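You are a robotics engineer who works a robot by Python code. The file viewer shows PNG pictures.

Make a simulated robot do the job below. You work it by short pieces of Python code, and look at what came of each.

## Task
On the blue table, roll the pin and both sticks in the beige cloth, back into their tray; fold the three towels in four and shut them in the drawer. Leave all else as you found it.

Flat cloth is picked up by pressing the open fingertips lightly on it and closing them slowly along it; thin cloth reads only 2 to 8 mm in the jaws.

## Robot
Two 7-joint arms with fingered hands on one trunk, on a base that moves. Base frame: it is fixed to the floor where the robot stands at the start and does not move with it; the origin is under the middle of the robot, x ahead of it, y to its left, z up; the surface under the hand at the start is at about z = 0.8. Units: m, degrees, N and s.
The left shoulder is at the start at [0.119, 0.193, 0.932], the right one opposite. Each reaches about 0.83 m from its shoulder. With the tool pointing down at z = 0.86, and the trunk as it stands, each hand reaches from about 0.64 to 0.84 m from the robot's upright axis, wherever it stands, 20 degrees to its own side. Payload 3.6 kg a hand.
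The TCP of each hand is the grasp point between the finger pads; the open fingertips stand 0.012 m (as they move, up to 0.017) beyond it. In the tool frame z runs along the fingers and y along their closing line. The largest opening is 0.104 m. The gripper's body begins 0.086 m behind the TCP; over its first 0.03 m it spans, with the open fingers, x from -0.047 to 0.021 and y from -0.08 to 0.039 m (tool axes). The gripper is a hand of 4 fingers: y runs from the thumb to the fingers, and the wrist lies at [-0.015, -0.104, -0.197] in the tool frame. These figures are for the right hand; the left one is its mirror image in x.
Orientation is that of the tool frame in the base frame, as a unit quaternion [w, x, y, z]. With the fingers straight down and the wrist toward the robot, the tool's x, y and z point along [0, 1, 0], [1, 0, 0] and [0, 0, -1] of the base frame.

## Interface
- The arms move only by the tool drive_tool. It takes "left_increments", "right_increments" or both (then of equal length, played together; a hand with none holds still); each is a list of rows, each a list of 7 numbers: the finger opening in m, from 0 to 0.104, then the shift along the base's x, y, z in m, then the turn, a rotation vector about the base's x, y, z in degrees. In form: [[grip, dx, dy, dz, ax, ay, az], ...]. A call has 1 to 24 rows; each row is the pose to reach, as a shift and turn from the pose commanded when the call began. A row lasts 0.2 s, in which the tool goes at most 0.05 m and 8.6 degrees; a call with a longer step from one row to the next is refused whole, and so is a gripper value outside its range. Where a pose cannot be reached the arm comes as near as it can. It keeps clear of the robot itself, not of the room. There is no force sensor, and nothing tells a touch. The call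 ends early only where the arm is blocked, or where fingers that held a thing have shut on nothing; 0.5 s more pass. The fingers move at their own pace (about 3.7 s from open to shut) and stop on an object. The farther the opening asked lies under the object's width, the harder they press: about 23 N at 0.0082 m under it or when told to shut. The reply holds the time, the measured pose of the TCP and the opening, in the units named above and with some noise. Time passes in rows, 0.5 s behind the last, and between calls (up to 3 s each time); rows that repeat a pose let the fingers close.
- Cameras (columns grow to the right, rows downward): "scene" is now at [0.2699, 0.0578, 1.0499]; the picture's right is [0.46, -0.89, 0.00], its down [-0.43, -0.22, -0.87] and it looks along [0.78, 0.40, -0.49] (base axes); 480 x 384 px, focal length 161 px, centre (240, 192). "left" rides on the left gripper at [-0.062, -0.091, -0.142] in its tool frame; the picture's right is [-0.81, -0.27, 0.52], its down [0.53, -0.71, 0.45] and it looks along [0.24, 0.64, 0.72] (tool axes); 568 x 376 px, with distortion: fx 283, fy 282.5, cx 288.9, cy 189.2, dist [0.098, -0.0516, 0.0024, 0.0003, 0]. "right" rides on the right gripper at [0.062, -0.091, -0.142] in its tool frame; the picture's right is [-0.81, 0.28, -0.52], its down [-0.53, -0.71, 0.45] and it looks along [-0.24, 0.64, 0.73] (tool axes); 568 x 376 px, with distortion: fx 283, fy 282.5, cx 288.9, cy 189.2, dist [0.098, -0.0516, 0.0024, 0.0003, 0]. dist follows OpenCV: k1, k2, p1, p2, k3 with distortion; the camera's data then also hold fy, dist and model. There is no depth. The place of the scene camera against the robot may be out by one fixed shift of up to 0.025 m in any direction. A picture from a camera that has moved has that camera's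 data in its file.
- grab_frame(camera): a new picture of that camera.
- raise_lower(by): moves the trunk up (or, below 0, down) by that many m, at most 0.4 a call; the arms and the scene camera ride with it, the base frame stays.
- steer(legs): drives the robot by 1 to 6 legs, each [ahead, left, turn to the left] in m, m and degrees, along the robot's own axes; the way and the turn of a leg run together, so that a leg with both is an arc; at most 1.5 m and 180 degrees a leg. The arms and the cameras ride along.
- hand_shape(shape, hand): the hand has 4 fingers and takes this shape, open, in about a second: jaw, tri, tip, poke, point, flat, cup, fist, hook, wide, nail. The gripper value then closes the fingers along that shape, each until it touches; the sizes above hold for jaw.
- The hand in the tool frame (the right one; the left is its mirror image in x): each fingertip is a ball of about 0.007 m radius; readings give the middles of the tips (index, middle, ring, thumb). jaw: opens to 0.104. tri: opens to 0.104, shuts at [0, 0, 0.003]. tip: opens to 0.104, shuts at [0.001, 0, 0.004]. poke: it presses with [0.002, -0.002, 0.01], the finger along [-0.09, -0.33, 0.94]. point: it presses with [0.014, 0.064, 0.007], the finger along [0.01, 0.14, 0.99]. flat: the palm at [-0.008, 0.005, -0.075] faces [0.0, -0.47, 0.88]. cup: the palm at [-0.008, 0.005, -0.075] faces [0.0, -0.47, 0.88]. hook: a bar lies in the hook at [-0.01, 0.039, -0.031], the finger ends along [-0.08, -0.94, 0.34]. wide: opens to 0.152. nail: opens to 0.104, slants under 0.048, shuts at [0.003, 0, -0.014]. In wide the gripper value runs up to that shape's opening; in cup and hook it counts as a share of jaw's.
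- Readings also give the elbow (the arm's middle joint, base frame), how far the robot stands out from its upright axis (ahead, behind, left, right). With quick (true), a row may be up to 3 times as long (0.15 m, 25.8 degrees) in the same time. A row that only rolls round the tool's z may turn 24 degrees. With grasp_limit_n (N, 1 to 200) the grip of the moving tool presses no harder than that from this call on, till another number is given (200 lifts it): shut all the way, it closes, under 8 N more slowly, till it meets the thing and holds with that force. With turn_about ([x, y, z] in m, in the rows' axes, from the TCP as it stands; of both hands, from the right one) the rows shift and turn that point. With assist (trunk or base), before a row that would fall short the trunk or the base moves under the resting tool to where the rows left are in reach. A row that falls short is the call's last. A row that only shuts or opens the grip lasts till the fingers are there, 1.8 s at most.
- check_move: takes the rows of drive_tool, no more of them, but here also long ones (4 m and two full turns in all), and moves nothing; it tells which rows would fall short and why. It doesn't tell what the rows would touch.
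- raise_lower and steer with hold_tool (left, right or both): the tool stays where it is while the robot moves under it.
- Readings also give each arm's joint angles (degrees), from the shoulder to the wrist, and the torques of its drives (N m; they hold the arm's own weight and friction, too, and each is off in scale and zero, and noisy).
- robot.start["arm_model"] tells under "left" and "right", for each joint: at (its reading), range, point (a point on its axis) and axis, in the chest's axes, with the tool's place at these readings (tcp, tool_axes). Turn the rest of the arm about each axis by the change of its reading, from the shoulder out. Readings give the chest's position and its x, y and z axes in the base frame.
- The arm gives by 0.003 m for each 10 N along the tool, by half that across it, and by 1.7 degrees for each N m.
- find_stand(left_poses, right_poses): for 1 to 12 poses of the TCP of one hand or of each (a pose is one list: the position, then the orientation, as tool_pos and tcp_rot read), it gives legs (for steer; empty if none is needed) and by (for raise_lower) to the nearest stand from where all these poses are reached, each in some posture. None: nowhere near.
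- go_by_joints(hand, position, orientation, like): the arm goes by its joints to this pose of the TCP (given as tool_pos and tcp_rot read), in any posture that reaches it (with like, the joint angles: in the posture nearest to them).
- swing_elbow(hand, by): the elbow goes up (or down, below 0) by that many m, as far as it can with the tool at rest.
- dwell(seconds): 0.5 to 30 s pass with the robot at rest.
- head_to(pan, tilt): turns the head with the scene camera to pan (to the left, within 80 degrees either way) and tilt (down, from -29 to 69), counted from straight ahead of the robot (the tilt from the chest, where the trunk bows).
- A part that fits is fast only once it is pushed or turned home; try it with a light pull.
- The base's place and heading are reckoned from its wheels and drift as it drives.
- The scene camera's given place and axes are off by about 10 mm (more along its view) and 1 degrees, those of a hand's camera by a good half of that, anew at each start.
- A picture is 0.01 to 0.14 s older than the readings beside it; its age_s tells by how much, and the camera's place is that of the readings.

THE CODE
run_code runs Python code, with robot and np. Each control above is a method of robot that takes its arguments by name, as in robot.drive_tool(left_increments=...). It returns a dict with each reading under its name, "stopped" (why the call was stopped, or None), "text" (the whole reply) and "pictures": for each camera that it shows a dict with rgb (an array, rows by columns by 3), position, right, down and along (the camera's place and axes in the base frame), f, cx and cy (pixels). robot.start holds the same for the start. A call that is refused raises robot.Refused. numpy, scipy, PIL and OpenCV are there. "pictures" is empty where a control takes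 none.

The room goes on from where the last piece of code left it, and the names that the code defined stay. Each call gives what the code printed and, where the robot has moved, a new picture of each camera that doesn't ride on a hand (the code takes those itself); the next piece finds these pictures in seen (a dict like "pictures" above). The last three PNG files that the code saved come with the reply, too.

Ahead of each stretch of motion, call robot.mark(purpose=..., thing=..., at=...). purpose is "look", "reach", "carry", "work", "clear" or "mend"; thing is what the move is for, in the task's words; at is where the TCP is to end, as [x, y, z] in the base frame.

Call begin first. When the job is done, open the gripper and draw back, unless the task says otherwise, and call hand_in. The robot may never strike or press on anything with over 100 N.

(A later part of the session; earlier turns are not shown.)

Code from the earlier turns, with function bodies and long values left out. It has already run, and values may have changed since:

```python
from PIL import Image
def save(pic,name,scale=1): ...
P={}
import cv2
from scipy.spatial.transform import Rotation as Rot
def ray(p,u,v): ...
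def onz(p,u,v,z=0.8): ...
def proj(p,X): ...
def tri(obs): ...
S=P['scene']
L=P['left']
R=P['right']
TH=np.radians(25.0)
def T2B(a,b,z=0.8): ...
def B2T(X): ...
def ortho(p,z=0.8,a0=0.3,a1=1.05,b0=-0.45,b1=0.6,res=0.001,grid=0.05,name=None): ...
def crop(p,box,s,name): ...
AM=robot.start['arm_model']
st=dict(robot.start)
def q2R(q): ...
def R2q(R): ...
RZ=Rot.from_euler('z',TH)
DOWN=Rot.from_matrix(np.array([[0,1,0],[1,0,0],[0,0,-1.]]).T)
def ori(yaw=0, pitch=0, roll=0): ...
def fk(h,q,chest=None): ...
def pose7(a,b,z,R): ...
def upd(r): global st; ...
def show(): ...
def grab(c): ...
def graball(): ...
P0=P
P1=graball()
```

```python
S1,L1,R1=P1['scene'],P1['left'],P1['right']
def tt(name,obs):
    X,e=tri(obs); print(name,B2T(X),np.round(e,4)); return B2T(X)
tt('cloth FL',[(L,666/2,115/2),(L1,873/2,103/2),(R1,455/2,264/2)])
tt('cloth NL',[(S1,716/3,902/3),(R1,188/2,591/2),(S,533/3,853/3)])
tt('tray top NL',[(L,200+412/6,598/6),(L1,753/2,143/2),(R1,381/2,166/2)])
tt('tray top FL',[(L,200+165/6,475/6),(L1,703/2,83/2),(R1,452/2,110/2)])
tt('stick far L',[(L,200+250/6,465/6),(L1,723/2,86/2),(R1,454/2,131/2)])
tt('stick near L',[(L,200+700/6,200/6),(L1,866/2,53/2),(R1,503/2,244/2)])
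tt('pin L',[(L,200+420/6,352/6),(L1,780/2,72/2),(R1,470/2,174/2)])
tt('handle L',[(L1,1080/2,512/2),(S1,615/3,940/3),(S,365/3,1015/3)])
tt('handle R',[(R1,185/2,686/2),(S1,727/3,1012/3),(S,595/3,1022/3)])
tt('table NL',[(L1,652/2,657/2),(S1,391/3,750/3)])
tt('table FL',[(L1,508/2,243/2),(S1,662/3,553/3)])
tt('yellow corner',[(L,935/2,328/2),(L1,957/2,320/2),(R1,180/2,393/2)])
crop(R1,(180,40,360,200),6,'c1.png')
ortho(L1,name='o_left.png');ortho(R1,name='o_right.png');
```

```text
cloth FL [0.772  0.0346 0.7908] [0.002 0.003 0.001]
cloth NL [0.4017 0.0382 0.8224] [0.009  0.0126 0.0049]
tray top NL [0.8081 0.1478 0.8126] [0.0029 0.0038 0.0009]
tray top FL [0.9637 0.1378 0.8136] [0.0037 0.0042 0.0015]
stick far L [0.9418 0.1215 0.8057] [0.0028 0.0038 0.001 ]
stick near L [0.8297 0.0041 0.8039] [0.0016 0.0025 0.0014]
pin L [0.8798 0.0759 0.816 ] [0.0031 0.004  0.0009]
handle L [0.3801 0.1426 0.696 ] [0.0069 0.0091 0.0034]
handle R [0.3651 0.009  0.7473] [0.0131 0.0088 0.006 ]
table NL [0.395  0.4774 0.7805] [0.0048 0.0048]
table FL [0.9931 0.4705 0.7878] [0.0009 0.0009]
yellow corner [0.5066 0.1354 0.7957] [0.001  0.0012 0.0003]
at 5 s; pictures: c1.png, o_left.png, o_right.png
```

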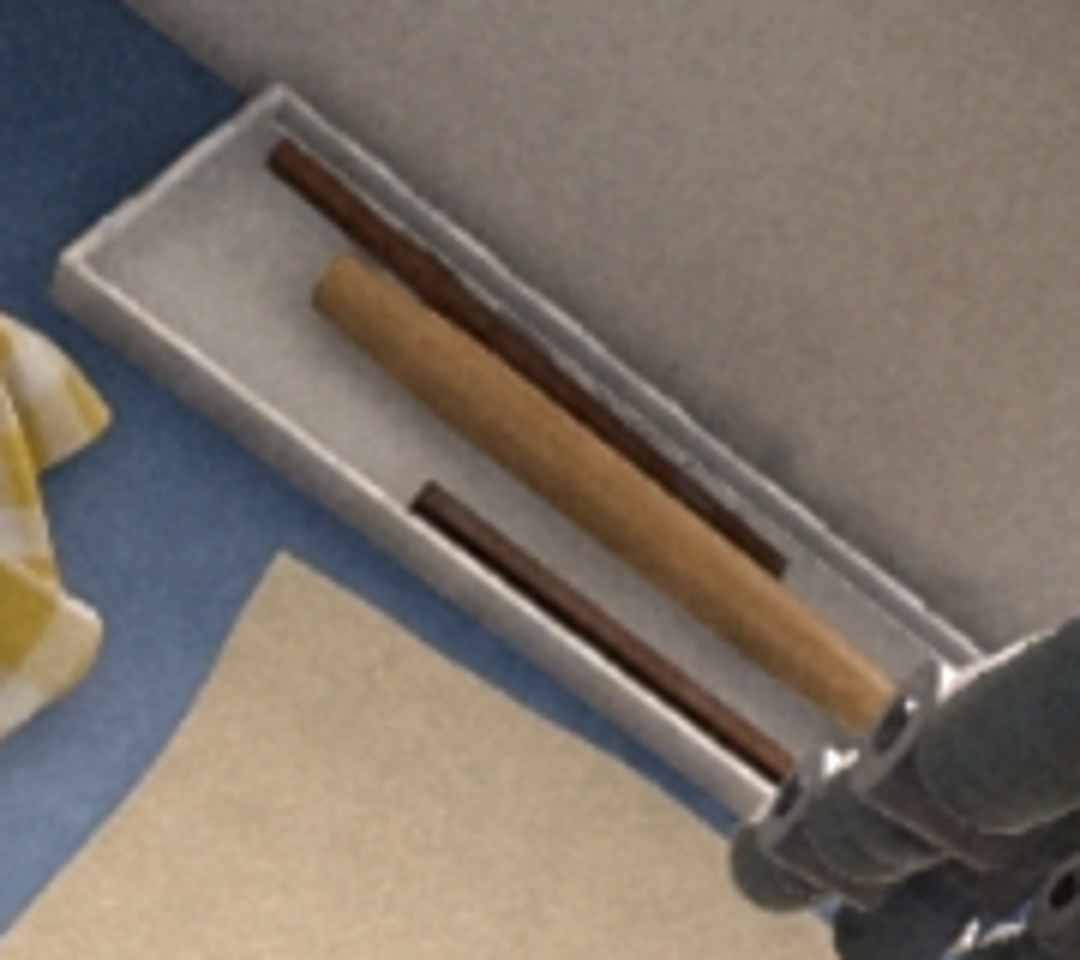

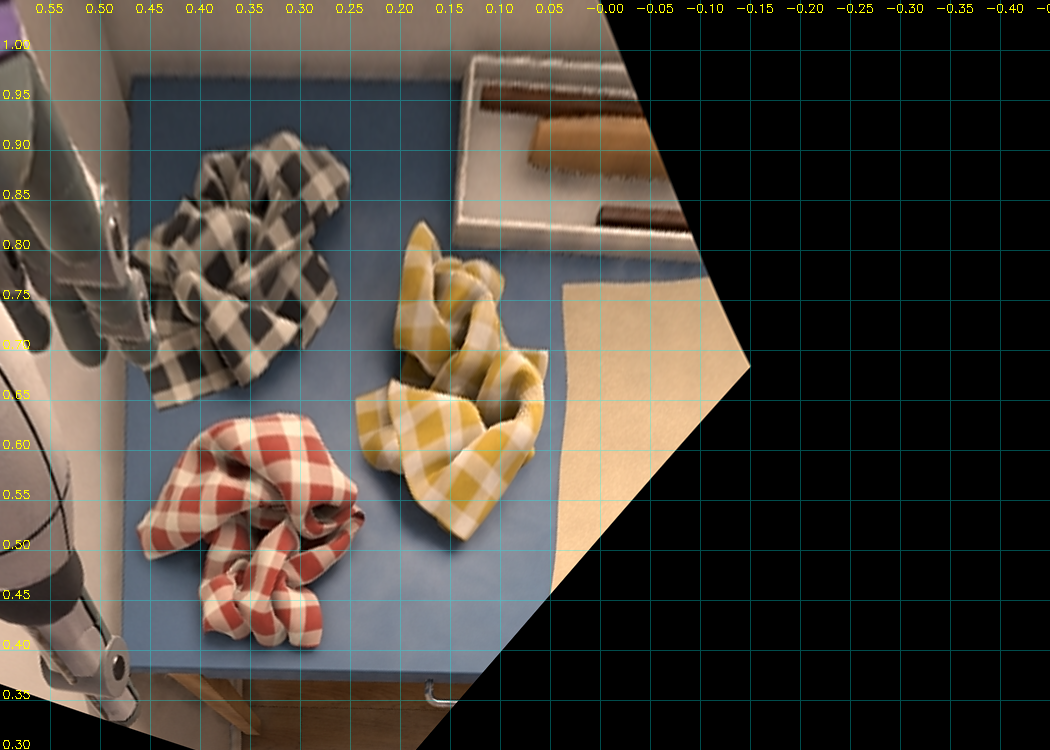

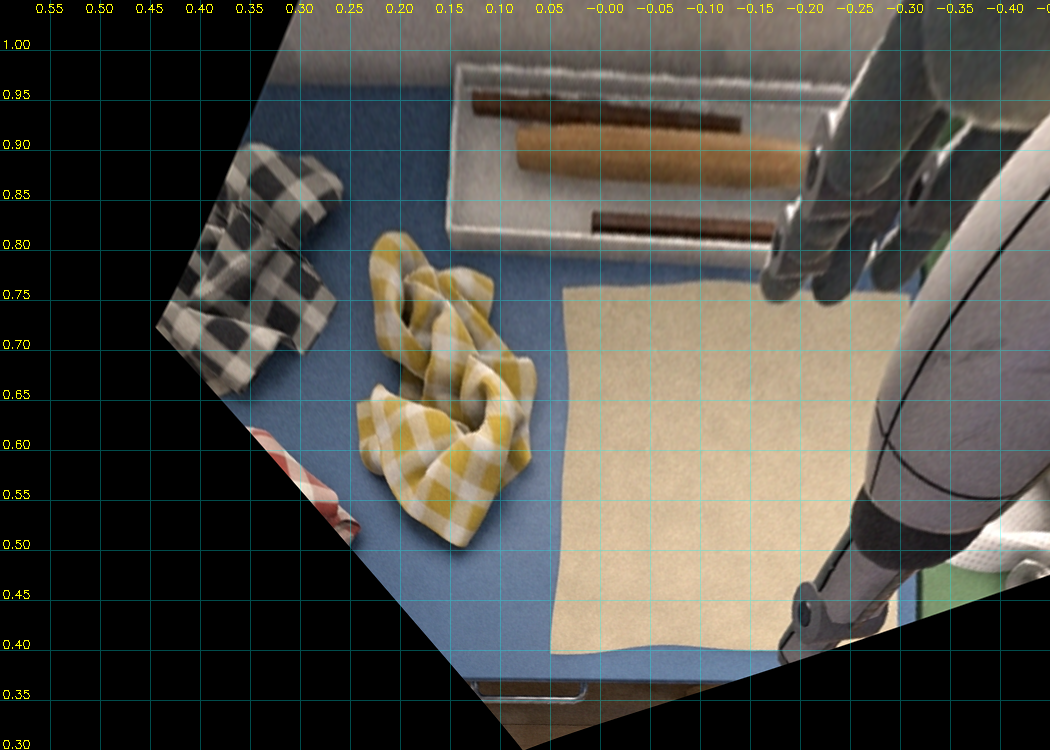

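```python
for name,lp,rp in [('far stick R',None,[pose7(0.925,-0.08,0.81,ori())]),('far stick L',[pose7(0.93,0.0,0.81,ori())],None),
  ('R 1.0',None,[pose7(1.0,-0.30,0.81,ori())]),('R .93 -.3',None,[pose7(0.93,-0.30,0.81,ori())]),('R .93 -.5',None,[pose7(0.93,-0.50,0.81,ori())]),('R 1.05 -.5',None,[pose7(1.05,-0.50,0.81,ori())]),('R 1.2',None,[pose7(1.2,-0.30,0.81,ori())]),
  ('R both',None,[pose7(0.925,-0.08,0.81,ori()),pose7(0.52,-0.1,0.81,ori())]),
  ('L both',[pose7(0.93,0.0,0.81,ori()),pose7(0.52,-0.1,0.81,ori())],None)]:
    kw={}
    if lp: kw['left_poses']=lp
    if rp: kw['right_poses']=rp
    r=robot.find_stand(**kw); print(name,r['text'].replace('\n',' '))
def chest_model(zc,a=0,b=0,hd=0):
    x=np.interp(zc,[0.9455,1.1413,1.32],[0.1041,0.0594,0.01]); bow=np.interp(zc,[0.9455,1.1413,1.32],[41.5,30.8,20])
    Rh=Rot.from_euler('z',np.degrees(TH)+hd,degrees=True)
    return T2B(a,b,zc)+Rh.apply([x,0,0]),(Rh*Rot.from_euler('y',bow,degrees=True)).as_matrix()
def fkfast(h,q,chest):
    m=AMn[h]; R=np.eye(3); t=np.zeros(3); pts=np.zeros((7,3)); axs=np.zeros((7,3))
    for i in range(7):
        p=m['p'][i]; pts[i]=R@p+t; axs[i]=R@m['ax'][i]
        th=np.radians(q[i]-m['at'][i]); K=m['K'][i]
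        Ri=np.eye(3)+np.sin(th)*K+(1-np.cos(th))*m['K2'][i]
        t=R@(p-Ri@p)+t; R=R@Ri
    c,C=chest
    return C@(R@m['tcp']+t)+c, C@R@m['Rt'], pts@C.T+c, axs@C.T
AMn={}
for h in AM:
    m=AM[h]; ax=np.array(m['axis']);ax/=np.linalg.norm(ax,axis=1)[:,None]
    K=[np.array([[0,-a[2],a[1]],[a[2],0,-a[0]],[-a[1],a[0],0]]) for a in ax]
    U,_,Vt=np.linalg.svd(np.array(m['tool_axes']).T)
    AMn[h]=dict(p=np.array(m['point']),ax=ax,K=K,K2=[k@k for k in K],at=np.array(m['at']),tcp=np.array(m['tcp']),Rt=U@Vt,lo=np.array(m['range'])[:,0],hi=np.array(m['range'])[:,1])
def ik(h,posT,R,chest,q0,it=80,marg=3):
    m=AMn[h]; q=np.array(q0,float); tp=T2B(*posT); Rm=R.as_matrix()
    lo,hi=m['lo']+marg,m['hi']-marg
    for k in range(it):
        p,Rc,pts,axs=fkfast(h,q,chest)
        e=np.r_[tp-p,0.25*Rot.from_matrix(Rm@Rc.T).as_rotvec()]
        if np.linalg.norm(e)<3e-4: break
        J=np.vstack([np.cross(axs,p-pts).T,0.25*axs.T])
        w=np.ones(7)
        for _ in range(3):
            Jw=J*w; dq=np.degrees(Jw.T@np.linalg.solve(Jw@Jw.T+1e-4*np.eye(6),e))
            blk=((q<=lo+1e-6)&(dq<0))|((q>=hi-1e-6)&(dq>0))
            if not (blk&(w>0)).any(): break
            w[blk]=0
        s=min(1,15/max(1e-9,np.abs(dq).max())); q=np.clip(q+s*dq,lo,hi)
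    return q,np.linalg.norm(e),B2T(pts[3])
seeds={'left':[[30,40,40,90,60,-60,10],[9.5,76.7,73.2,110.5,88.4,-105.5,7.8],[70,30,30,60,90,-60,40]]}
seeds['right']=[[s[0],s[1],-s[2],s[3],-s[4],-s[5],-s[6]] for s in seeds['left']]
def reach(h,posT,R,chest):
    best=None
    for s in seeds[h]:
        r=ik(h,posT,R,chest,s,it=50)
        if best is None or r[1]<best[1]: best=r
        if r[1]<1e-3: break
    return best
for zc in [0.95,1.05,1.14,1.25]:
    ch=chest_model(zc)
    for y in [0.0,-0.1,-0.2]:
        ok=[x for x in np.arange(0.2,0.9,0.02) if reach('right',(x,y,0.805),ori(),ch)[1]<1e-3]
        print(zc,y,round(min(ok),2),round(max(ok),2),len(ok))
```

```text
far stick R legs: [[0.3, 0.15, 0.0]] by: 0.0
far stick L legs: [[0.375, 0.15, 0.0]] by: 0.0
R 1.0 legs: [[0.375, 0.15, 0.0]] by: 0.0
R .93 -.3 legs: [[0.3, 0.15, 0.0]] by: 0.0
R .93 -.5 legs: [[0.375, 0.15, 0.0]] by: 0.0
R 1.05 -.5 legs: [[0.225, -0.525, 0.0], [0.0, 0.0, 60.0]] by: -0.1
R 1.2 legs: None by: None
R both legs: [[0.3, 0.225, 0.0], [0.0, 0.0, 30.0]] by: 0.1
L both legs: [[0.225, 0.15, 0.0], [0.0, 0.0, -15.0]] by: 0.0
0.95 0.0 0.4 0.78 20
0.95 -0.1 0.46 0.8 18
0.95 -0.2 0.48 0.82 18
1.05 0.0 0.4 0.76 19
1.05 -0.1 0.46 0.78 17
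1.05 -0.2 0.46 0.8 18
1.14 0.0 0.32 0.74 22
1.14 -0.1 0.4 0.76 19
1.14 -0.2 0.42 0.76 18
1.25 0.0 0.2 0.66 24
1.25 -0.1 0.2 0.7 26
1.25 -0.2 0.24 0.7 24
at 5 s; pictures: scene
```

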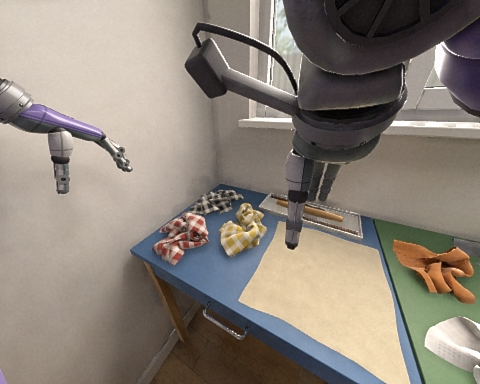

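```python
from scipy.spatial.transform import Slerp
cmd={}
def sync(hs=('left','right')):
    for h in hs:
        g=cmd[h][2] if h in cmd else 0.104
        cmd[h]=[B2T(st[h+'_tool_pos']),q2R(st[h+'_tcp_rot']),g]
sync()
def build(h,wps,start=None):
    # wps: list of (pos or None, R or None, grip or None, nrows[, ease]) in table axes -> list of absolute poses
    p,R,g=start if start else cmd[h]; out=[]
    for w in wps:
        p2=np.array(w[0],float) if w[0] is not None else p; R2=w[1] if w[1] is not None else R; g2=w[2] if w[2] is not None else g; n=w[3]
        ease=w[4] if len(w)>4 else ''
        rv=(R2*R.inv()).as_rotvec()
        for i in range(1,n+1):
            s=i/n
            if 'i' in ease and 'o' in ease: u=0.5*s+0.5*(3*s*s-2*s**3)
            elif 'o' in ease: u=0.5*s+0.5*np.sin(s*np.pi/2)
            elif 'i' in ease: u=0.5*s+0.5*(1-np.cos(s*np.pi/2))
            else: u=s
            out.append((p+(p2-p)*u,Rot.from_rotvec(rv*u)*R,(g+(g2-g)*s) if 'g' in ease else g2))
        p,R,g=p2,R2,g2
    return out
def torows(h,poses):
    p0,R0,_=cmd[h]; rows=[]
    for p,R,g in poses:
        d=T2B(*p)-T2B(*p0); rv=(R*R0.inv()).as_rotvec(degrees=True)
        rows.append([float(g)]+[float(x) for x in d]+[float(x) for x in rv])
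    return rows
def play(poses,verbose=True,**kw):
    n=max(len(v) for v in poses.values())
    for h in poses: poses[h]=list(poses[h])+[poses[h][-1]]*(n-len(poses[h]))
    lim=(0.149,25.7) if kw.get('quick') else (0.0499,8.59)
    for h in poses:
        pp,RR=cmd[h][0],cmd[h][1]
        for i,(p,R,g) in enumerate(poses[h]):
            d=np.linalg.norm(p-pp);an=np.degrees((R*RR.inv()).magnitude())
            assert d<=lim[0] and an<=lim[1],('step too long',h,i,d,an)
            pp,RR=p,R
    for k in range(0,n,24):
        args={h+'_increments':torows(h,poses[h][k:k+24]) for h in poses}
        r=upd(robot.drive_tool(**args,**kw))
        for h in poses: cmd[h]=list(poses[h][k:k+24][-1])
        if r['stopped']:
            print('STOPPED',r['stopped']); print(r['text'][:600]); sync(list(poses)); break
    if verbose:
        show()
        for h in poses: print(h,'err mm',(1000*(B2T(st[h+'_tool_pos'])-cmd[h][0])).round(1))
    return r
def go(left=None,right=None,**kw):
    poses={}
    if left: poses['left']=build('left',left)
    if right: poses['right']=build('right',right)
    return play(poses,**kw)
def chk(left=None,right=None):
    args={}
    n=0;P_={}
    for h,w in (('left',left),('right',right)):
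        if w: P_[h]=build(h,w); n=max(n,len(P_[h]))
    for h in P_:
        ps=P_[h]+[P_[h][-1]]*(n-len(P_[h]))
        if n>24: ps=[ps[i] for i in np.linspace(0,n-1,24).round().astype(int)]
        args[h+'_increments']=torows(h,ps)
    r=robot.check_move(**args); print(r['text']); return r
def mark(purpose,thing,p): robot.mark(purpose=purpose,thing=thing,at=[round(float(x),3) for x in T2B(*p)])
r=chk(left=[((0.42,0.06,1.0),ori(),None,10)],right=[((0.50,-0.27,0.98),ori(),None,10)])
print(r.keys())
def postures(h,posT,R,chest,n=30):
    rng=np.random.default_rng(0);out=[]
    for i in range(n):
        s=np.array(seeds[h][i%3])+rng.normal(0,30,7); s=np.clip(s,AMn[h]['lo']+5,AMn[h]['hi']-5)
        q,e,el=ik(h,posT,R,chest,s)
        if e<1e-3: out.append((el,q))
    out.sort(key=lambda t:t[0][2]); return out
ch=chest_model(1.22,0.25,0.03)
for h,p in [('left',(0.67,0.2,1.0)),('left',(0.74,-0.03,0.8)),('right',(0.92,-0.05,0.8)),('right',(0.64,-0.13,0.8))]:
    print(h,p)
    for el,q in postures(h,p,ori(),ch)[::4]: print('  ',el,q.round(0))
```

```text
every row is in reach
left fingertips at the last pose, as now bent (base frame): [[0.411, 0.251, 0.998], [0.404, 0.267, 0.997], [0.398, 0.283, 1.001], [0.302, 0.207, 0.999]]
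right fingertips at the last pose, as now bent (base frame): [[0.618, -0.003, 0.978], [0.626, -0.018, 0.977], [0.633, -0.033, 0.981], [0.514, -0.058, 0.979]]
dict_keys(['stopped', 'text', 'every row is in reach', 'left fingertips at the last pose, as now bent (base frame)', 'right fingertips at the last pose, as now bent (base frame)', 'pictures'])
left (0.67, 0.2, 1.0)
   [0.4582 0.4072 1.0091] [  57.   38.  -24.  140.   34. -112.   47.]
   [0.4583 0.4072 1.0092] [  57.   38.  -24.  140.   34. -112.   47.]
   [0.4583 0.4076 1.0095] [  57.   39.  -24.  140.   34. -112.   48.]
   [0.4592 0.4174 1.0197] [  59.   41.  -27.  140.   36. -110.   50.]
   [0.4607 0.4335 1.039 ] [  62.   45.  -31.  140.   39. -107.   54.]
   [0.4619 0.4451 1.0554] [  65.   48.  -35.  140.   41. -105.   58.]
   [0.4753 0.4739 1.2903] [-34. 122.  53. 140.  52. -67.  92.]
   [0.478  0.4408 1.3558] [-18. 133.  33. 140.  51. -55. 102.]
left (0.74, -0.03, 0.8)
   [0.4061 0.1458 0.9245] [ 41. -11. -34.  92. -22. -79.  33.]
   [0.3912 0.1233 0.9266] [ 38. -16. -29.  92. -26. -77.  28.]
   [0.4368 0.1841 0.9292] [ 47.  -3. -43.  92. -13. -83.  44.]
   [0.3804 0.1045 0.9308] [ 36. -20. -25.  92. -29. -75.  23.]
   [0.3804 0.1045 0.9308] [ 36. -20. -25.  92. -29. -75.  23.]
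   [0.4601 0.2077 0.939 ] [ 52.   1. -51.  92.  -8. -84.  51.]
   [0.5157 0.248  0.9801] [ 66.  10. -69.  92.   7. -84.  69.]
right (0.92, -0.05, 0.8)
   [ 0.5384 -0.15    1.0018] [ 69.  -0. -23.  54.   2. -60.  22.]
   [ 0.5611 -0.1986  1.0333] [ 78.  11. -53.  54.  22. -56.  39.]
   [ 0.5727 -0.2119  1.0549] [  84.   14.  -68.   54. -149.   53. -133.]
   [ 0.5885 -0.2196  1.0891] [  93.   16.  -88.   54. -138.   48. -124.]
   [ 0.5942 -0.2189  1.1029] [  96.   16.  -96.   54. -133.   45. -120.]
   [ 0.6132 -0.1936  1.1598] [ 110.   10. -131.   54.   66.  -32.   74.]
right (0.64, -0.13, 0.8)
   [ 0.2794 -0.2494  0.9112] [ 16.  17. -14. 128.   1. -79.  22.]
   [ 0.3257 -0.3399  0.9536] [ 25.  37. -31. 128.   5. -77.  46.]
   [ 0.39   -0.3945  1.0181] [ 45.  52. -58. 128.   9. -75.  68.]
at 5 s; pictures: scene
```

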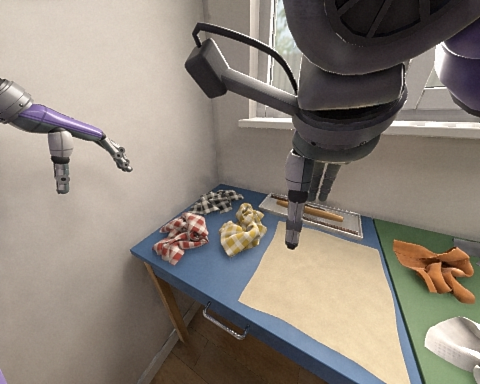

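```python
r=upd(robot.raise_lower(by=0.08));sync();show()
def chest_now(): return (np.array(st['chest position']),np.array(st['chest axes']).T)
ch=chest_now()
tg={'left':(0.50,0.04,0.96),'right':(0.52,-0.23,0.96)}
like={}
for h in tg:
    q,e,el=ik(h,tg[h],ori(),ch,[45,15,-20,120,5,-100,30]); like[h]=q; print(h,q.round(0),e,el)
    q0=np.array(st[h+'_joint angles'])
    for s in np.linspace(0,1,9):
        p,Rm,pts,_=fkfast(h,q0+(q-q0)*s,ch); print('   ',B2T(p),B2T(pts[3]),B2T(pts[5]))
```

```text
left pos [0.3536 0.3507 1.1981] ypr [-0.3  0.1  0.1] gap 0.1037 elbow [0.086  0.3737 1.156 ] q [28.4, 75.1, 50.0, 108.7, 83.0, -109.4, 7.4]
right pos [ 0.4145 -0.0485  1.1868] ypr [-0.1 -0.1 -0.1] gap 0.1037 elbow [ 0.3472 -0.3462  1.336 ] q [135.9, 10.0, -77.9, 108.9, -101.2, 103.4, -84.1]
robot [ 0.0012 -0.1248] -0.4 chest [ 0.0423 -0.1259  1.2216] bow 24.0 travel [-0.444, 0.092] out [0.49, 0.26, 0.58, 0.28] head [27.4, 29.2] t 6.3 stopped None
left [  49.   19.  -15.  123.   15. -106.   23.] 4.9187075425615015e-05 [0.2149 0.159  0.9564]
    [0.3535 0.3506 1.198 ] [0.0858 0.3738 1.1564] [0.2492 0.3662 1.3952]
    [0.3721 0.3502 1.1408] [0.0961 0.3632 1.1182] [0.2783 0.3644 1.3432]
    [0.3915 0.3365 1.0869] [0.1093 0.3472 1.0823] [0.3072 0.3498 1.2936]
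    [0.4117 0.31   1.0392] [0.1249 0.3261 1.0496] [0.3349 0.3226 1.2488]
    [0.4325 0.272  1.    ] [0.1423 0.3002 1.0208] [0.3597 0.2838 1.2112]
    [0.453  0.2242 0.9714] [0.1607 0.2699 0.9966] [0.3799 0.2351 1.1825]
    [0.4722 0.1683 0.9547] [0.1795 0.2358 0.9776] [0.3937 0.1788 1.1638]
    [0.4885 0.1062 0.9508] [0.1978 0.1986 0.9641] [0.3993 0.1177 1.1556]
    [0.5  0.04 0.96] [0.2149 0.159  0.9564] [0.3955 0.055  1.1572]
right [  55.   11.  -23.  116.    8. -106.   26.] 5.0710211533783844e-05 [ 0.2404 -0.3682  0.9622]
    [ 0.4144 -0.048   1.1866] [ 0.3471 -0.3457  1.3356] [ 0.3104 -0.0627  1.3842]
    [0.3237 0.0567 1.1891] [ 0.3632 -0.3475  1.2864] [ 0.3238 -0.0735  1.3711]
    [0.2604 0.1083 1.2848] [ 0.3709 -0.3496  1.235 ] [ 0.34   -0.0883  1.3559]
    [0.286  0.0919 1.4094] [ 0.3699 -0.352   1.1829] [ 0.3582 -0.1071  1.3368]
    [0.3985 0.0221 1.4757] [ 0.3601 -0.3547  1.1316] [ 0.3769 -0.1293  1.3124]
    [ 0.5367 -0.0683  1.4312] [ 0.3417 -0.3578  1.0824] [ 0.3942 -0.1546  1.2819]
    [ 0.6246 -0.1477  1.2878] [ 0.3152 -0.361   1.0369] [ 0.4078 -0.1827  1.2453]
    [ 0.6172 -0.2002  1.1072] [ 0.2811 -0.3645  0.9964] [ 0.4155 -0.213   1.2033]
    [ 0.52 -0.23  0.96] [ 0.2404 -0.3682  0.9622] [ 0.4154 -0.2451  1.1572]
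at 6 s; pictures: scene
```

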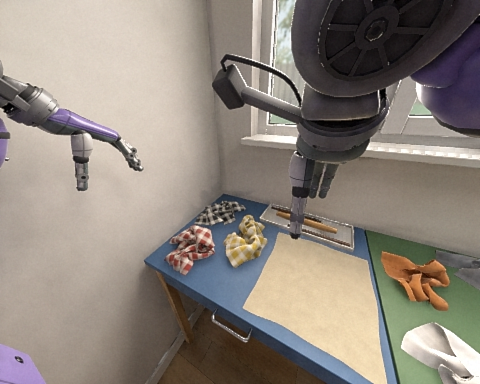

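```python
for h in ['right','left']:
    mark('reach','pin and sticks',tg[h])
    try:
        r=upd(robot.go_by_joints(hand=h,position=[float(x) for x in T2B(*tg[h])],orientation=R2q(ori()),like=[float(x) for x in like[h]]))
        print(r['text'][:200])
    except robot.Refused as e: print('refused',h,e)
    sync();show()
```

```text
refused right it found no way there; nothing moved
left pos [0.3536 0.3507 1.1981] ypr [-0.3  0.1  0.1] gap 0.1037 elbow [0.086  0.3737 1.156 ] q [28.4, 75.1, 50.0, 108.7, 83.0, -109.4, 7.4]
right pos [ 0.4145 -0.0485  1.1868] ypr [-0.1 -0.1 -0.1] gap 0.1037 elbow [ 0.3472 -0.3462  1.336 ] q [135.9, 10.0, -77.9, 108.9, -101.2, 103.4, -84.1]
robot [ 0.0012 -0.1248] -0.4 chest [ 0.0423 -0.1259  1.2216] bow 24.0 travel [-0.444, 0.092] out [0.49, 0.26, 0.58, 0.28] head [27.4, 29.2] t 6.3 stopped None
clock: 8.9
left_tool_pos: [0.436, 0.2469, 0.9596]
left_tcp_rot: [-0.001, 0.536, 0.844, 0.001]
left_finger_gap: 0.1037
left_shape: jaw
left_fingertips: [[-0.0069, 0.0581, 0.0032], [0.0109, 0.0591, 0.00
left pos [0.4995 0.0395 0.9596] ypr [0.2 0.  0.2] gap 0.1037 elbow [0.2215 0.2123 0.988 ] q [53.7, 30.1, -24.4, 122.8, 23.8, -101.5, 35.8]
right pos [ 0.4138 -0.0483  1.1881] ypr [-0.1  0.1 -0.1] gap 0.1037 elbow [ 0.3463 -0.3458  1.337 ] q [136.0, 10.0, -77.9, 109.0, -101.2, 103.4, -84.1]
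robot [ 0.0011 -0.1249] -0.4 chest [ 0.0417 -0.1259  1.2224] bow 23.9 travel [-0.444, 0.092] out [0.57, 0.26, 0.41, 0.28] head [27.4, 29.2] t 8.9 stopped None
at 9 s; pictures: scene
```

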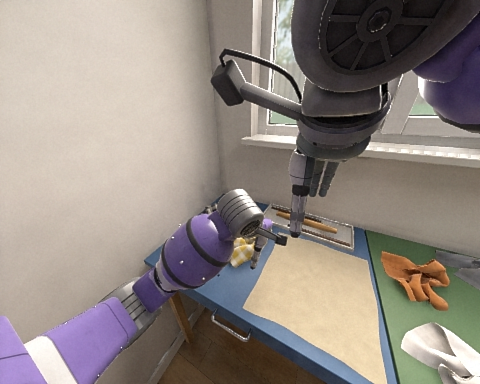

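```python
from scipy.optimize import minimize
ch=chest_now();h='right'
q0=np.array(st['right_joint angles']);q2=np.array([58,22,-30,116,14,-103,35.])
q2,e,el=ik(h,(0.56,-0.23,0.96),ori(),ch,q2);print(q2,e,el)
def pathinfo(qa,qb,n=9):
    Ps=[];W=[];E=[]
    for s in np.linspace(0,1,n):
        p,Rm,pts,_=fkfast(h,qa+(qb-qa)*s,ch);Ps.append(B2T(p));W.append(B2T(pts[5]));E.append(B2T(pts[3]))
    Ps=np.array(Ps);d=Ps[-1]-Ps[0];t=np.clip((Ps-Ps[0])@d/(d@d),0,1)
    dev=np.linalg.norm(Ps-Ps[0]-t[:,None]*d,axis=1).max()
    return Ps,np.array(W),np.array(E),dev
def cost(qm):
    c=0
    for qa,qb in ((q0,qm),(qm,q2)):
        Ps,W,E,dev=pathinfo(qa,qb)
        c+=np.linalg.norm(np.diff(Ps,axis=0),axis=1).sum()+0.002*np.abs(qa-qb).max()+0.0005*np.abs(qa-qb).sum()
        c+=20*max(0,dev-0.14)+20*max(0,0.97-Ps[:-1,2].min())+20*max(0,min(Ps[0,2],Ps[-1,2])-0.02-Ps[:,2].min())
        c+=20*max(0,(Ps[1:,1]).max()+0.06)+20*max(0,Ps[:,0].max()-0.8)
    c+=np.maximum(0,AMn[h]['lo']+10-qm).sum()+np.maximum(0,qm-AMn[h]['hi']+10).sum()
    return c
best=None
for s in [[80,40,-60,85,-45,0,-25],[100,30,-90,90,-90,10,-80],[70,30,-40,80,0,-10,20],[90,20,-70,90,-40,0,-30]]:
    r=minimize(cost,s,method='Nelder-Mead',options=dict(maxfev=1200,initial_simplex=np.vstack([s,np.array(s)+15*np.eye(7)])))
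    print(r.fun,r.x.round(0))
    if best is None or r.fun<best.fun: best=r
qm=best.x
for qa,qb in ((q0,qm),(qm,q2)):
    Ps,W,E,dev=pathinfo(qa,qb);print(dev);print(np.c_[Ps,W,E].round(2))
```

```text
[ 63.0753  17.1498 -30.3322 106.3069  16.1832 -98.9427  33.392 ] 1.9493659624636838e-05 [ 0.2696 -0.3973  0.9957]
1.4422770263263316 [ 84.  74. -91. 118. -16.  19. -84.]
1.5385104680007153 [ 139.   74. -128.  127.  -43.   -1.  -41.]
1.442192925534923 [ 104.   70. -107.  118.  -12.   14.  -70.]
1.5992131311835482 [124.  57. -99.  89. -43.  39. -85.]
0.09005970778418015
[[ 0.41 -0.05  1.19  0.31 -0.06  1.39  0.35 -0.35  1.34]
 [ 0.4  -0.06  1.14  0.35 -0.1   1.36  0.35 -0.39  1.31]
 [ 0.38 -0.07  1.11  0.39 -0.14  1.32  0.34 -0.43  1.29]
 [ 0.36 -0.07  1.1   0.41 -0.19  1.28  0.33 -0.46  1.26]
 [ 0.36 -0.07  1.1   0.43 -0.23  1.24  0.31 -0.5   1.24]
 [ 0.38 -0.08  1.1   0.43 -0.28  1.2   0.29 -0.53  1.22]
 [ 0.42 -0.11  1.09  0.42 -0.33  1.15  0.26 -0.56  1.2 ]
 [ 0.46 -0.16  1.07  0.41 -0.37  1.11  0.23 -0.58  1.19]
 [ 0.49 -0.23  1.02  0.38 -0.42  1.07  0.19 -0.6   1.18]]
0.1399999782357492
[[ 0.49 -0.23  1.02  0.38 -0.42  1.07  0.19 -0.6   1.18]
 [ 0.55 -0.22  1.04  0.4  -0.38  1.08  0.22 -0.59  1.17]
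 [ 0.59 -0.21  1.06  0.41 -0.34  1.1   0.24 -0.56  1.15]
 [ 0.62 -0.21  1.07  0.42 -0.3   1.11  0.26 -0.54  1.13]
 [ 0.64 -0.22  1.07  0.43 -0.27  1.13  0.27 -0.52  1.1 ]
 [ 0.64 -0.23  1.06  0.44 -0.25  1.14  0.28 -0.49  1.07]
 [ 0.63 -0.23  1.03  0.44 -0.24  1.15  0.28 -0.46  1.05]
 [ 0.6  -0.24  1.    0.45 -0.24  1.16  0.28 -0.43  1.02]
 [ 0.56 -0.23  0.96  0.46 -0.25  1.16  0.27 -0.4   1.  ]]
at 9 s; pictures: none, as the robot has not moved
```

```python
robot.mark(purpose='look',thing='blue table',at=[float(x) for x in st['right_tool_pos']])
r=upd(robot.head_to(pan=-8,tilt=30));show()
P2=graball()
for c in P2: save(P2[c],c+'.png',2)
```

```text
left pos [0.4994 0.04   0.9597] ypr [ 0.2 -0.1  0.1] gap 0.1037 elbow [0.2215 0.2123 0.988 ] q [53.6, 30.2, -24.2, 122.8, 24.0, -101.4, 35.8]
right pos [ 0.4139 -0.0486  1.1883] ypr [-0.1  0.1 -0.1] gap 0.1037 elbow [ 0.3463 -0.3458  1.337 ] q [136.0, 10.0, -77.9, 109.0, -101.2, 103.4, -84.1]
robot [ 0.0011 -0.1249] -0.4 chest [ 0.0417 -0.126   1.2224] bow 23.9 travel [-0.444, 0.092] out [0.57, 0.26, 0.41, 0.28] head [-7.9, 30.0] t 10.3 stopped None
at 10 s; pictures: scene, scene.png, left.png, right.png
```

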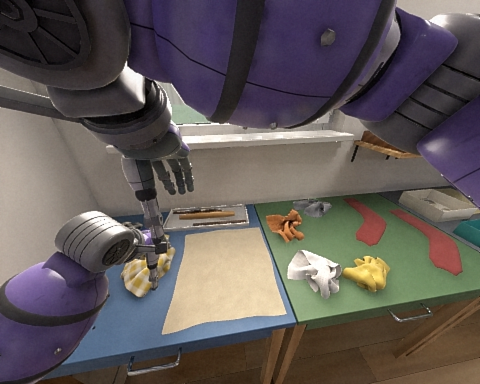

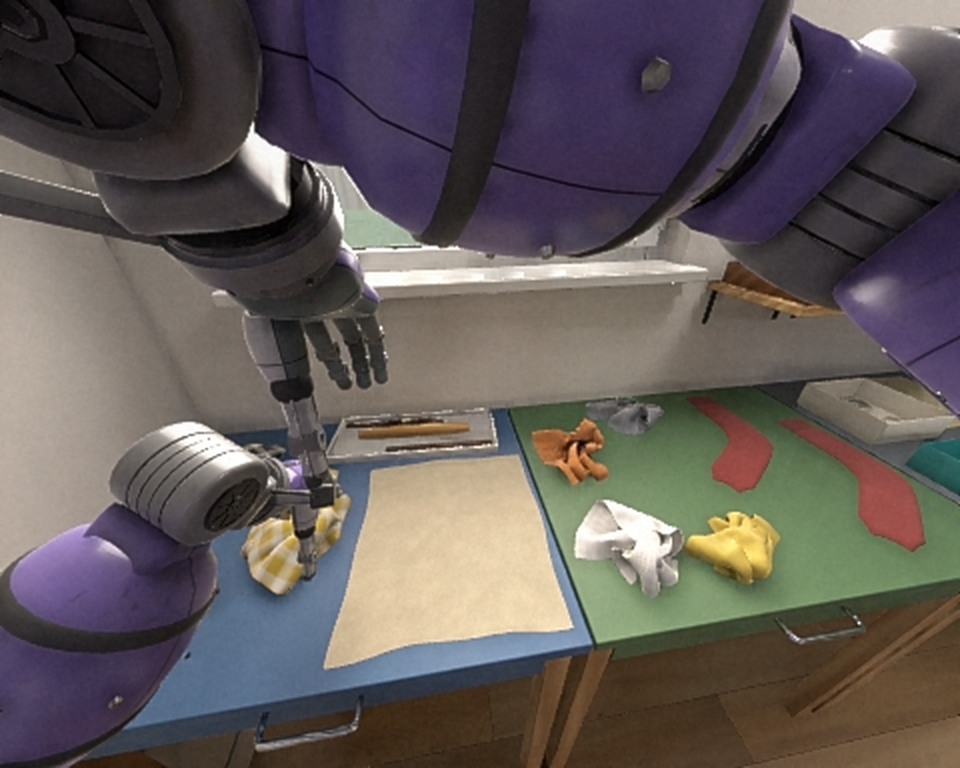

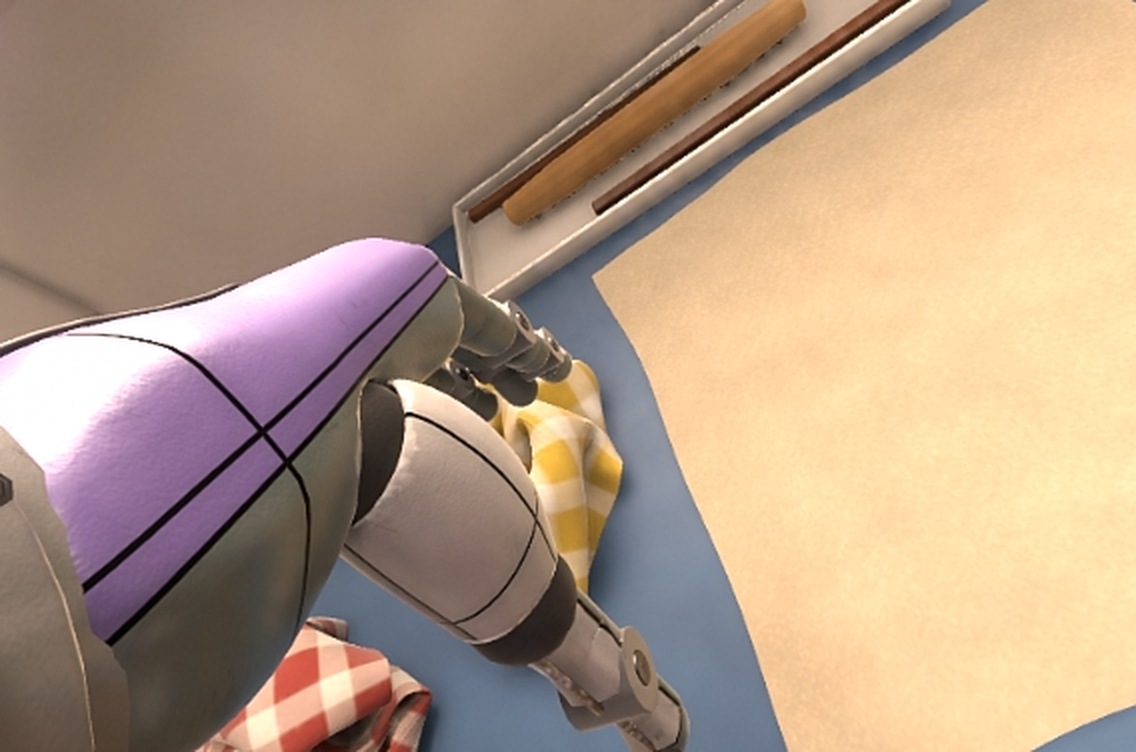

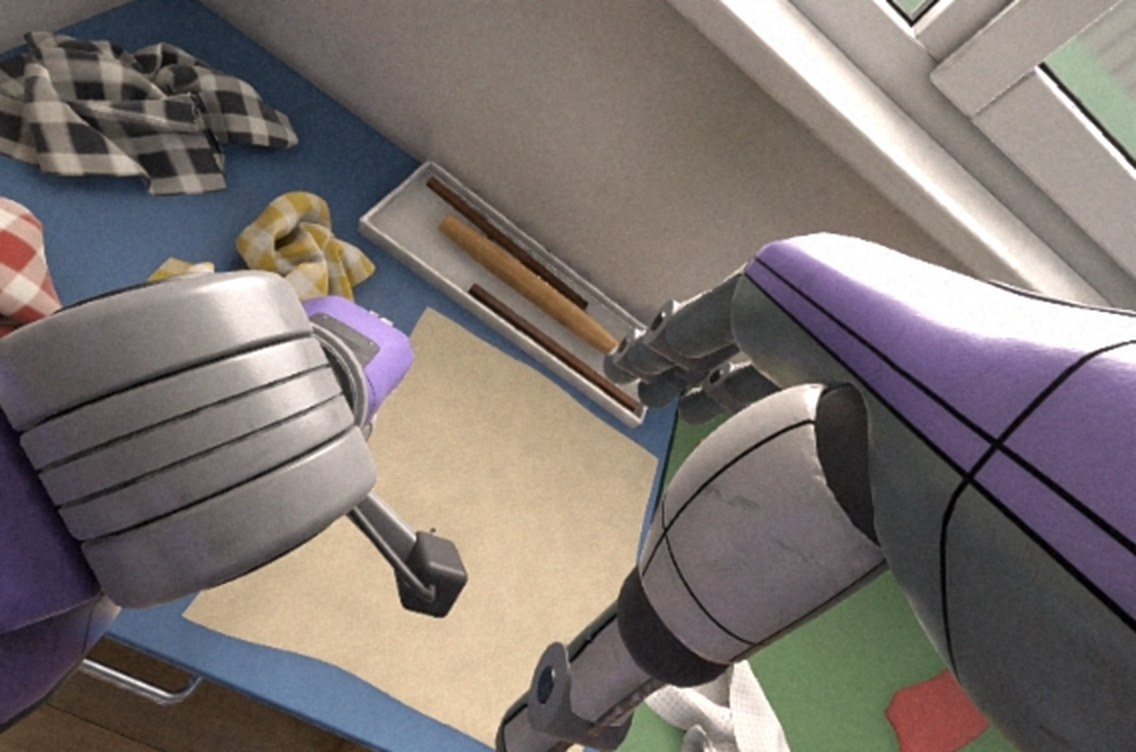

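```python
obsL=np.array([[0.395,0.055,1.157],[0.41,-0.02,1.10],[0.43,0.055,1.11],[0.5,0.04,1.0]])
def clear(qa,qb,n=9):
    m=9
    for s in np.linspace(0,1,n)[1:]:
        p,Rm,pts,_=fkfast(h,qa+(qb-qa)*s,ch)
        for off in ([0,0.06,0],[0,-0.06,0],[0.062,-0.091,-0.142],[0,0,-0.08]):
            m=min(m,np.linalg.norm(obsL-B2T(p+Rm@np.array(off)),axis=1).min())
    return m
def cost2(qm): return cost(qm)+20*max(0,0.13-clear(q0,qm))+20*max(0,0.13-clear(qm,q2))
best=None
for s in [[104,70,-107,105,-12,14,-70],[100,60,-90,90,-60,10,-80],[84,74,-91,100,-16,19,-84],[110,60,-110,90,-10,30,-80]]:
    r=minimize(cost2,s,method='Nelder-Mead',options=dict(maxfev=900,initial_simplex=np.vstack([s,np.array(s)+12*np.eye(7)])))
    print(r.fun,r.x.round(0))
    if best is None or r.fun<best.fun: best=r
qm=best.x
for qa,qb in ((q0,qm),(qm,q2)):
    Ps,W,E,dev=pathinfo(qa,qb);print(dev,clear(qa,qb));print(np.c_[Ps,W,E].round(2))
```

```text
2.0669360771032226 [124.  59. -75.  89. -53.  54. -76.]
2.0359527184094888 [119.  67. -73.  98. -44.  50. -39.]
2.021151293729151 [124.  71. -78. 105. -42.  42. -23.]
2.162922889495972 [116.  65. -90.  91. -38.  41. -91.]
0.019898751666230324 0.11165251381284011
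[[ 0.41 -0.05  1.19  0.31 -0.06  1.39  0.35 -0.35  1.34]
 [ 0.42 -0.06  1.18  0.35 -0.1   1.39  0.34 -0.39  1.33]
 [ 0.43 -0.07  1.19  0.38 -0.15  1.39  0.33 -0.43  1.32]
 [ 0.44 -0.09  1.2   0.4  -0.2   1.39  0.32 -0.47  1.3 ]
 [ 0.45 -0.11  1.22  0.42 -0.25  1.38  0.3  -0.5   1.29]
 [ 0.48 -0.13  1.25  0.43 -0.31  1.38  0.28 -0.53  1.28]
 [ 0.5  -0.17  1.27  0.43 -0.36  1.37  0.25 -0.56  1.26]
 [ 0.52 -0.22  1.3   0.43 -0.42  1.35  0.22 -0.59  1.25]
 [ 0.55 -0.29  1.32  0.42 -0.47  1.34  0.18 -0.61  1.24]]
0.13999966062681435 0.1593395074772737
[[ 0.55 -0.29  1.32  0.42 -0.47  1.34  0.18 -0.61  1.24]
 [ 0.58 -0.26  1.36  0.44 -0.43  1.33  0.22 -0.59  1.23]
 [ 0.61 -0.24  1.38  0.45 -0.39  1.3   0.25 -0.57  1.21]
 [ 0.64 -0.25  1.37  0.46 -0.35  1.28  0.27 -0.55  1.18]
 [ 0.67 -0.26  1.32  0.47 -0.32  1.26  0.29 -0.52  1.15]
 [ 0.69 -0.27  1.24  0.47 -0.29  1.23  0.3  -0.49  1.11]
 [ 0.68 -0.27  1.15  0.46 -0.27  1.21  0.3  -0.46  1.07]
 [ 0.64 -0.26  1.04  0.46 -0.26  1.18  0.29 -0.43  1.03]
 [ 0.56 -0.23  0.96  0.46 -0.25  1.16  0.27 -0.4   1.  ]]
at 10 s; pictures: none, as the robot has not moved
```

```python
def goj(h,q):
    p,Rm,_,_=fkfast(h,np.array(q,float),chest_now())
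    r=upd(robot.go_by_joints(hand=h,position=[float(x) for x in p],orientation=R2q(Rot.from_matrix(Rm)),like=[float(x) for x in q])); sync([h]); return r
mark('reach','pin',(0.56,-0.23,0.96))
goj('right',qm);show()
r=upd(robot.go_by_joints(hand='right',position=[float(x) for x in T2B(0.56,-0.23,0.96)],orientation=R2q(ori()),like=[float(x) for x in q2]));sync();show()
P3=graball()
for c in P3: save(P3[c],c+'.png',2)
```

```text
left pos [0.4999 0.0397 0.9601] ypr [ 0.2 -0.1  0.1] gap 0.1037 elbow [0.2219 0.2132 0.989 ] q [53.9, 30.3, -24.4, 122.7, 24.1, -101.4, 36.0]
right pos [ 0.546  -0.2907  1.3172] ypr [-122.7 -112.4  -14.3] gap 0.1037 elbow [ 0.15   -0.5775  1.365 ] q [1.3, 121.7, 25.9, 105.2, 13.9, 34.6, -67.7]
robot [ 0.0011 -0.1249] -0.4 chest [ 0.0418 -0.126   1.222 ] bow 23.9 travel [-0.444, 0.092] out [0.57, 0.26, 0.41, 0.53] head [-7.9, 30.0] t 15.0 stopped None
left pos [0.4999 0.0397 0.9599] ypr [ 0.2 -0.1  0.1] gap 0.1037 elbow [0.2219 0.2132 0.989 ] q [53.8, 30.3, -24.5, 122.6, 24.1, -101.3, 36.0]
right pos [ 0.5597 -0.2302  0.9599] ypr [0.  0.1 0.1] gap 0.1037 elbow [ 0.2676 -0.394   0.994 ] q [62.5, 16.5, -29.5, 106.4, 15.4, -99.0, 32.6]
robot [ 0.0011 -0.1249] -0.4 chest [ 0.0416 -0.126   1.2228] bow 23.9 travel [-0.444, 0.092] out [0.64, 0.26, 0.41, 0.34] head [-7.9, 30.0] t 19.8 stopped None
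at 20 s; pictures: scene, scene.png, left.png, right.png
```

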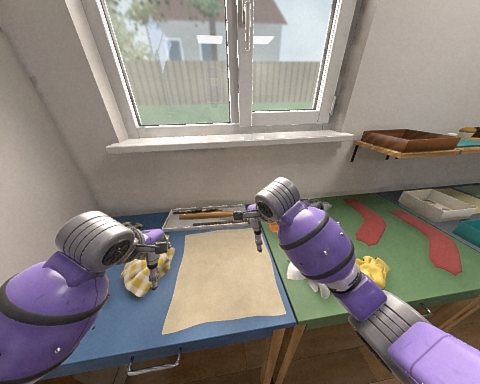

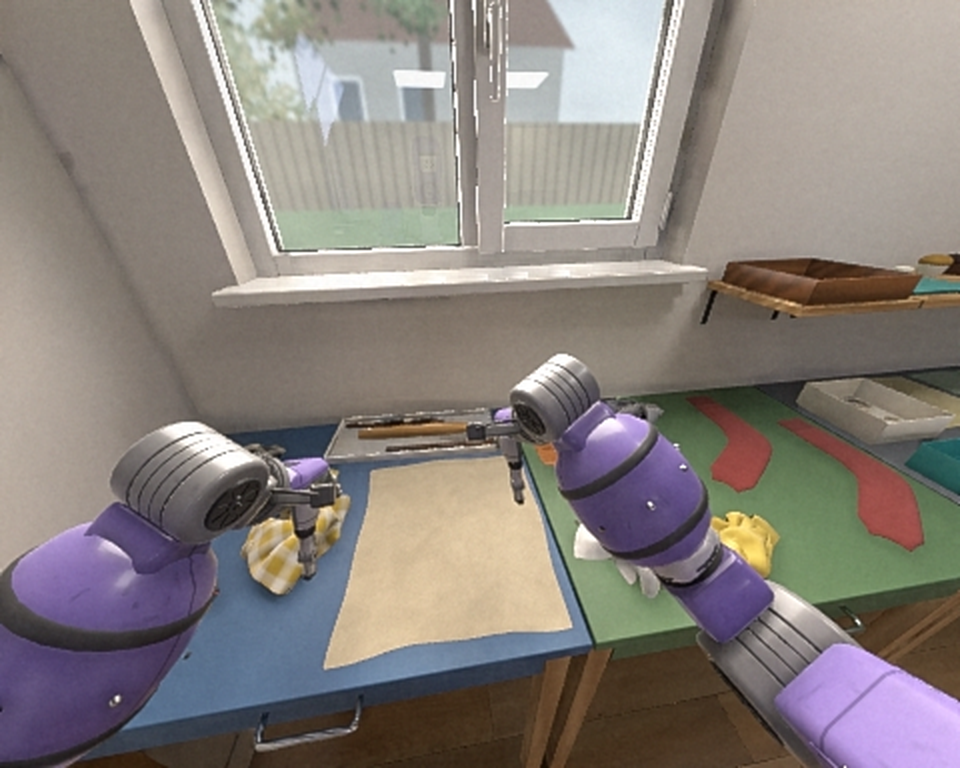

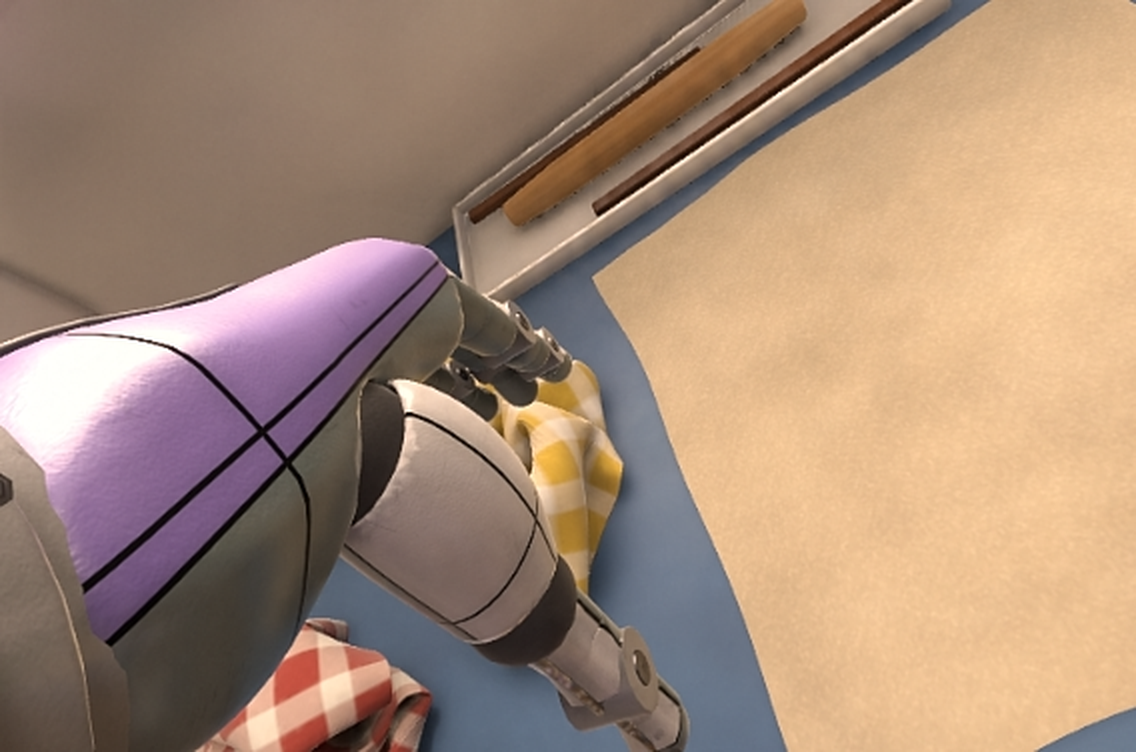

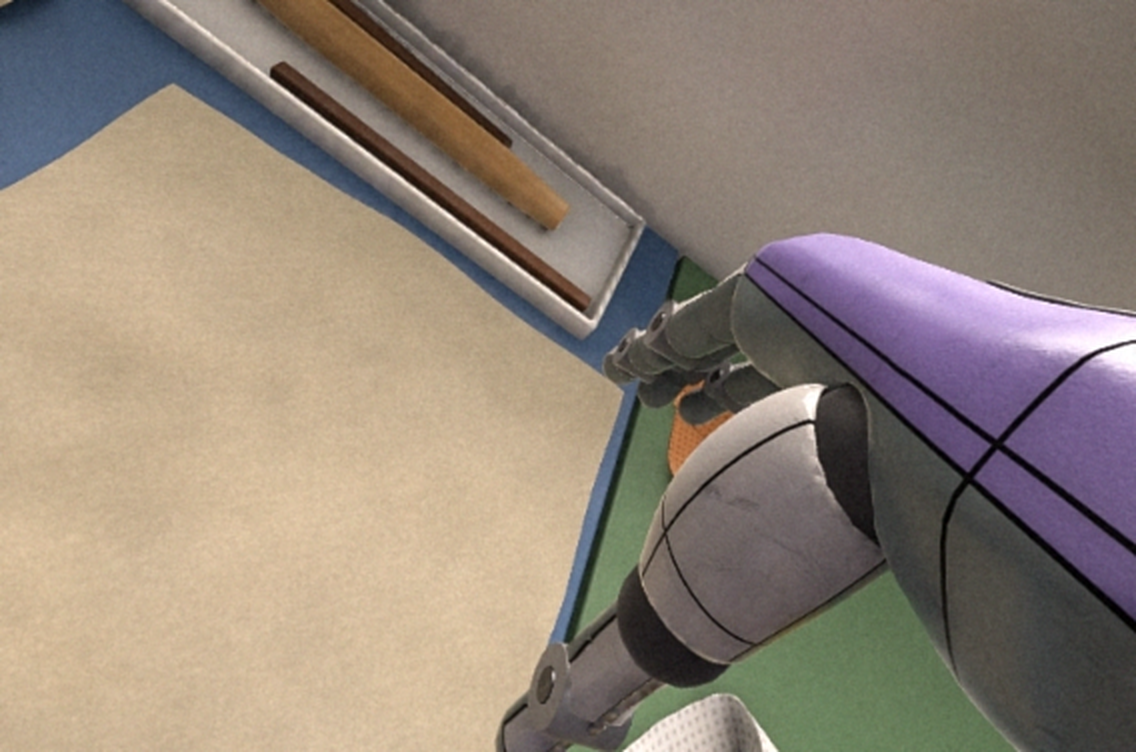

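```python
IM={'S0':(S,'scene',0),'L0':(L,'left',0),'R0':(R,'right',0),'S1':(S1,'scene',1),'L1':(L1,'left',1),'R1':(R1,'right',1),'R2':(P2['right'],'right',1),'S3':(P3['scene'],'scene',1),'L3':(P3['left'],'left',1),'R3':(P3['right'],'right',1)}
# R was overwritten by a loop variable? make sure
IM['R0']=(P0['right'],'right',0);IM['L0']=(P0['left'],'left',0);IM['S0']=(P0['scene'],'scene',0)
OBS={
'cFL':dict(L0=(333,57.5),L1=(436.5,51.5),R1=(227.5,132),L3=(297,138),R2=(214,153.5),R3=(86,42),S0=(218.7,182.3),S1=(278.7,221),S3=(185,235)),
'cFR':dict(R0=(336.5,88.5),R2=(328.5,229),R3=(312,195),S1=(378,249.3),S3=(260,228)),
'cNL':dict(S0=(177.7,284.3),S1=(238.7,300.7),R1=(94,295.5),R2=(91.5,309),S3=(162.5,334)),
'cNR':dict(S0=(409.7,293.3),S3=(285,314)),
'tFL':dict(L0=(227.5,79.2),L1=(351.5,41.5),R1=(226.5,55),R2=(214.5,81),L3=(227.5,103)),
'tNL':dict(L0=(268.7,99.7),L1=(376.5,71.5),R1=(191,83),R2=(180.5,108.5)),
'tNR':dict(R0=(319,62),R3=(296,161.5),R2=(320,210)),
'tFR':dict(R0=(311.5,10),R3=(321.5,110.5)),
'yC':dict(L0=(467.5,164),L1=(478.5,160)),
'tabNL':dict(L1=(326,328.5),S1=(130.3,250)),
'tabNR':dict(S0=(438.7,311.7),R0=(397.5,322.5),S3=(295,323)),
'tabFL':dict(L1=(254,121.5),S1=(220.7,184.3)),
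'snL':dict(L0=(317,33),L1=(433,26.5),R1=(251.5,122),R2=(237,144),R3=(139,33),L3=(297.5,103)),
}
def montage(items,name,half=10,s=7,cols=10):
    tiles=[]
    for lab,p,(u,v) in items:
        M=np.array([[s,0,(half-u)*s+ (s-1)/2*0],[0,s,(half-v)*s]],float)
        M[0,2]+=0.5*s-0.5;M[1,2]+=0.5*s-0.5  # pixel centre at +0.5
        t=cv2.warpAffine(np.asarray(p['rgb']).astype(np.uint8),M,(2*half*s,2*half*s),flags=cv2.INTER_CUBIC)
        c=half*s;cv2.circle(t,(c,c),2,(255,0,0),-1);cv2.putText(t,lab,(2,12),0,0.4,(0,255,0),1);tiles.append(t)
    while len(tiles)%cols: tiles.append(np.zeros_like(tiles[0]))
    Image.fromarray(np.vstack([np.hstack(tiles[i:i+cols]) for i in range(0,len(tiles),cols)])).save(name)
montage([(k+' '+i,IM[i][0],uv) for k in OBS for i,uv in OBS[k].items()],'m.png')
for c,hh in (('left','left'),('right','right')):
    p=P3[c]; Rm=q2R(st[hh+'_tcp_rot']); tips=np.array(st[hh+'_tool_pos'])+Rm.apply(st[hh+'_fingertips']); uv=proj(p,tips)
    im=cv2.resize(np.asarray(p['rgb']).astype(np.uint8),None,fx=8,fy=8,interpolation=cv2.INTER_CUBIC)
    for t,(u,v) in zip(tips,uv):
        dist=np.linalg.norm(t-p['position']); cv2.circle(im,(int(u*8),int(v*8)),int(8*283*0.007/dist),(255,0,0),1)
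    print(uv)
    x0=220 if c=='left' else 285
    Image.fromarray(im[140*8:230*8,x0*8:(x0+90)*8]).save('f_'+c+'.png')
```

```text
[[275.6965 174.3533]
 [257.1961 186.1779]
 [237.1561 195.0291]
 [322.0786 344.2201]]
[[303.8333 175.4462]
 [321.5852 187.6565]
 [340.3481 196.8372]
 [255.7205 345.4228]]
at 20 s; pictures: m.png, f_left.png, f_right.png
```

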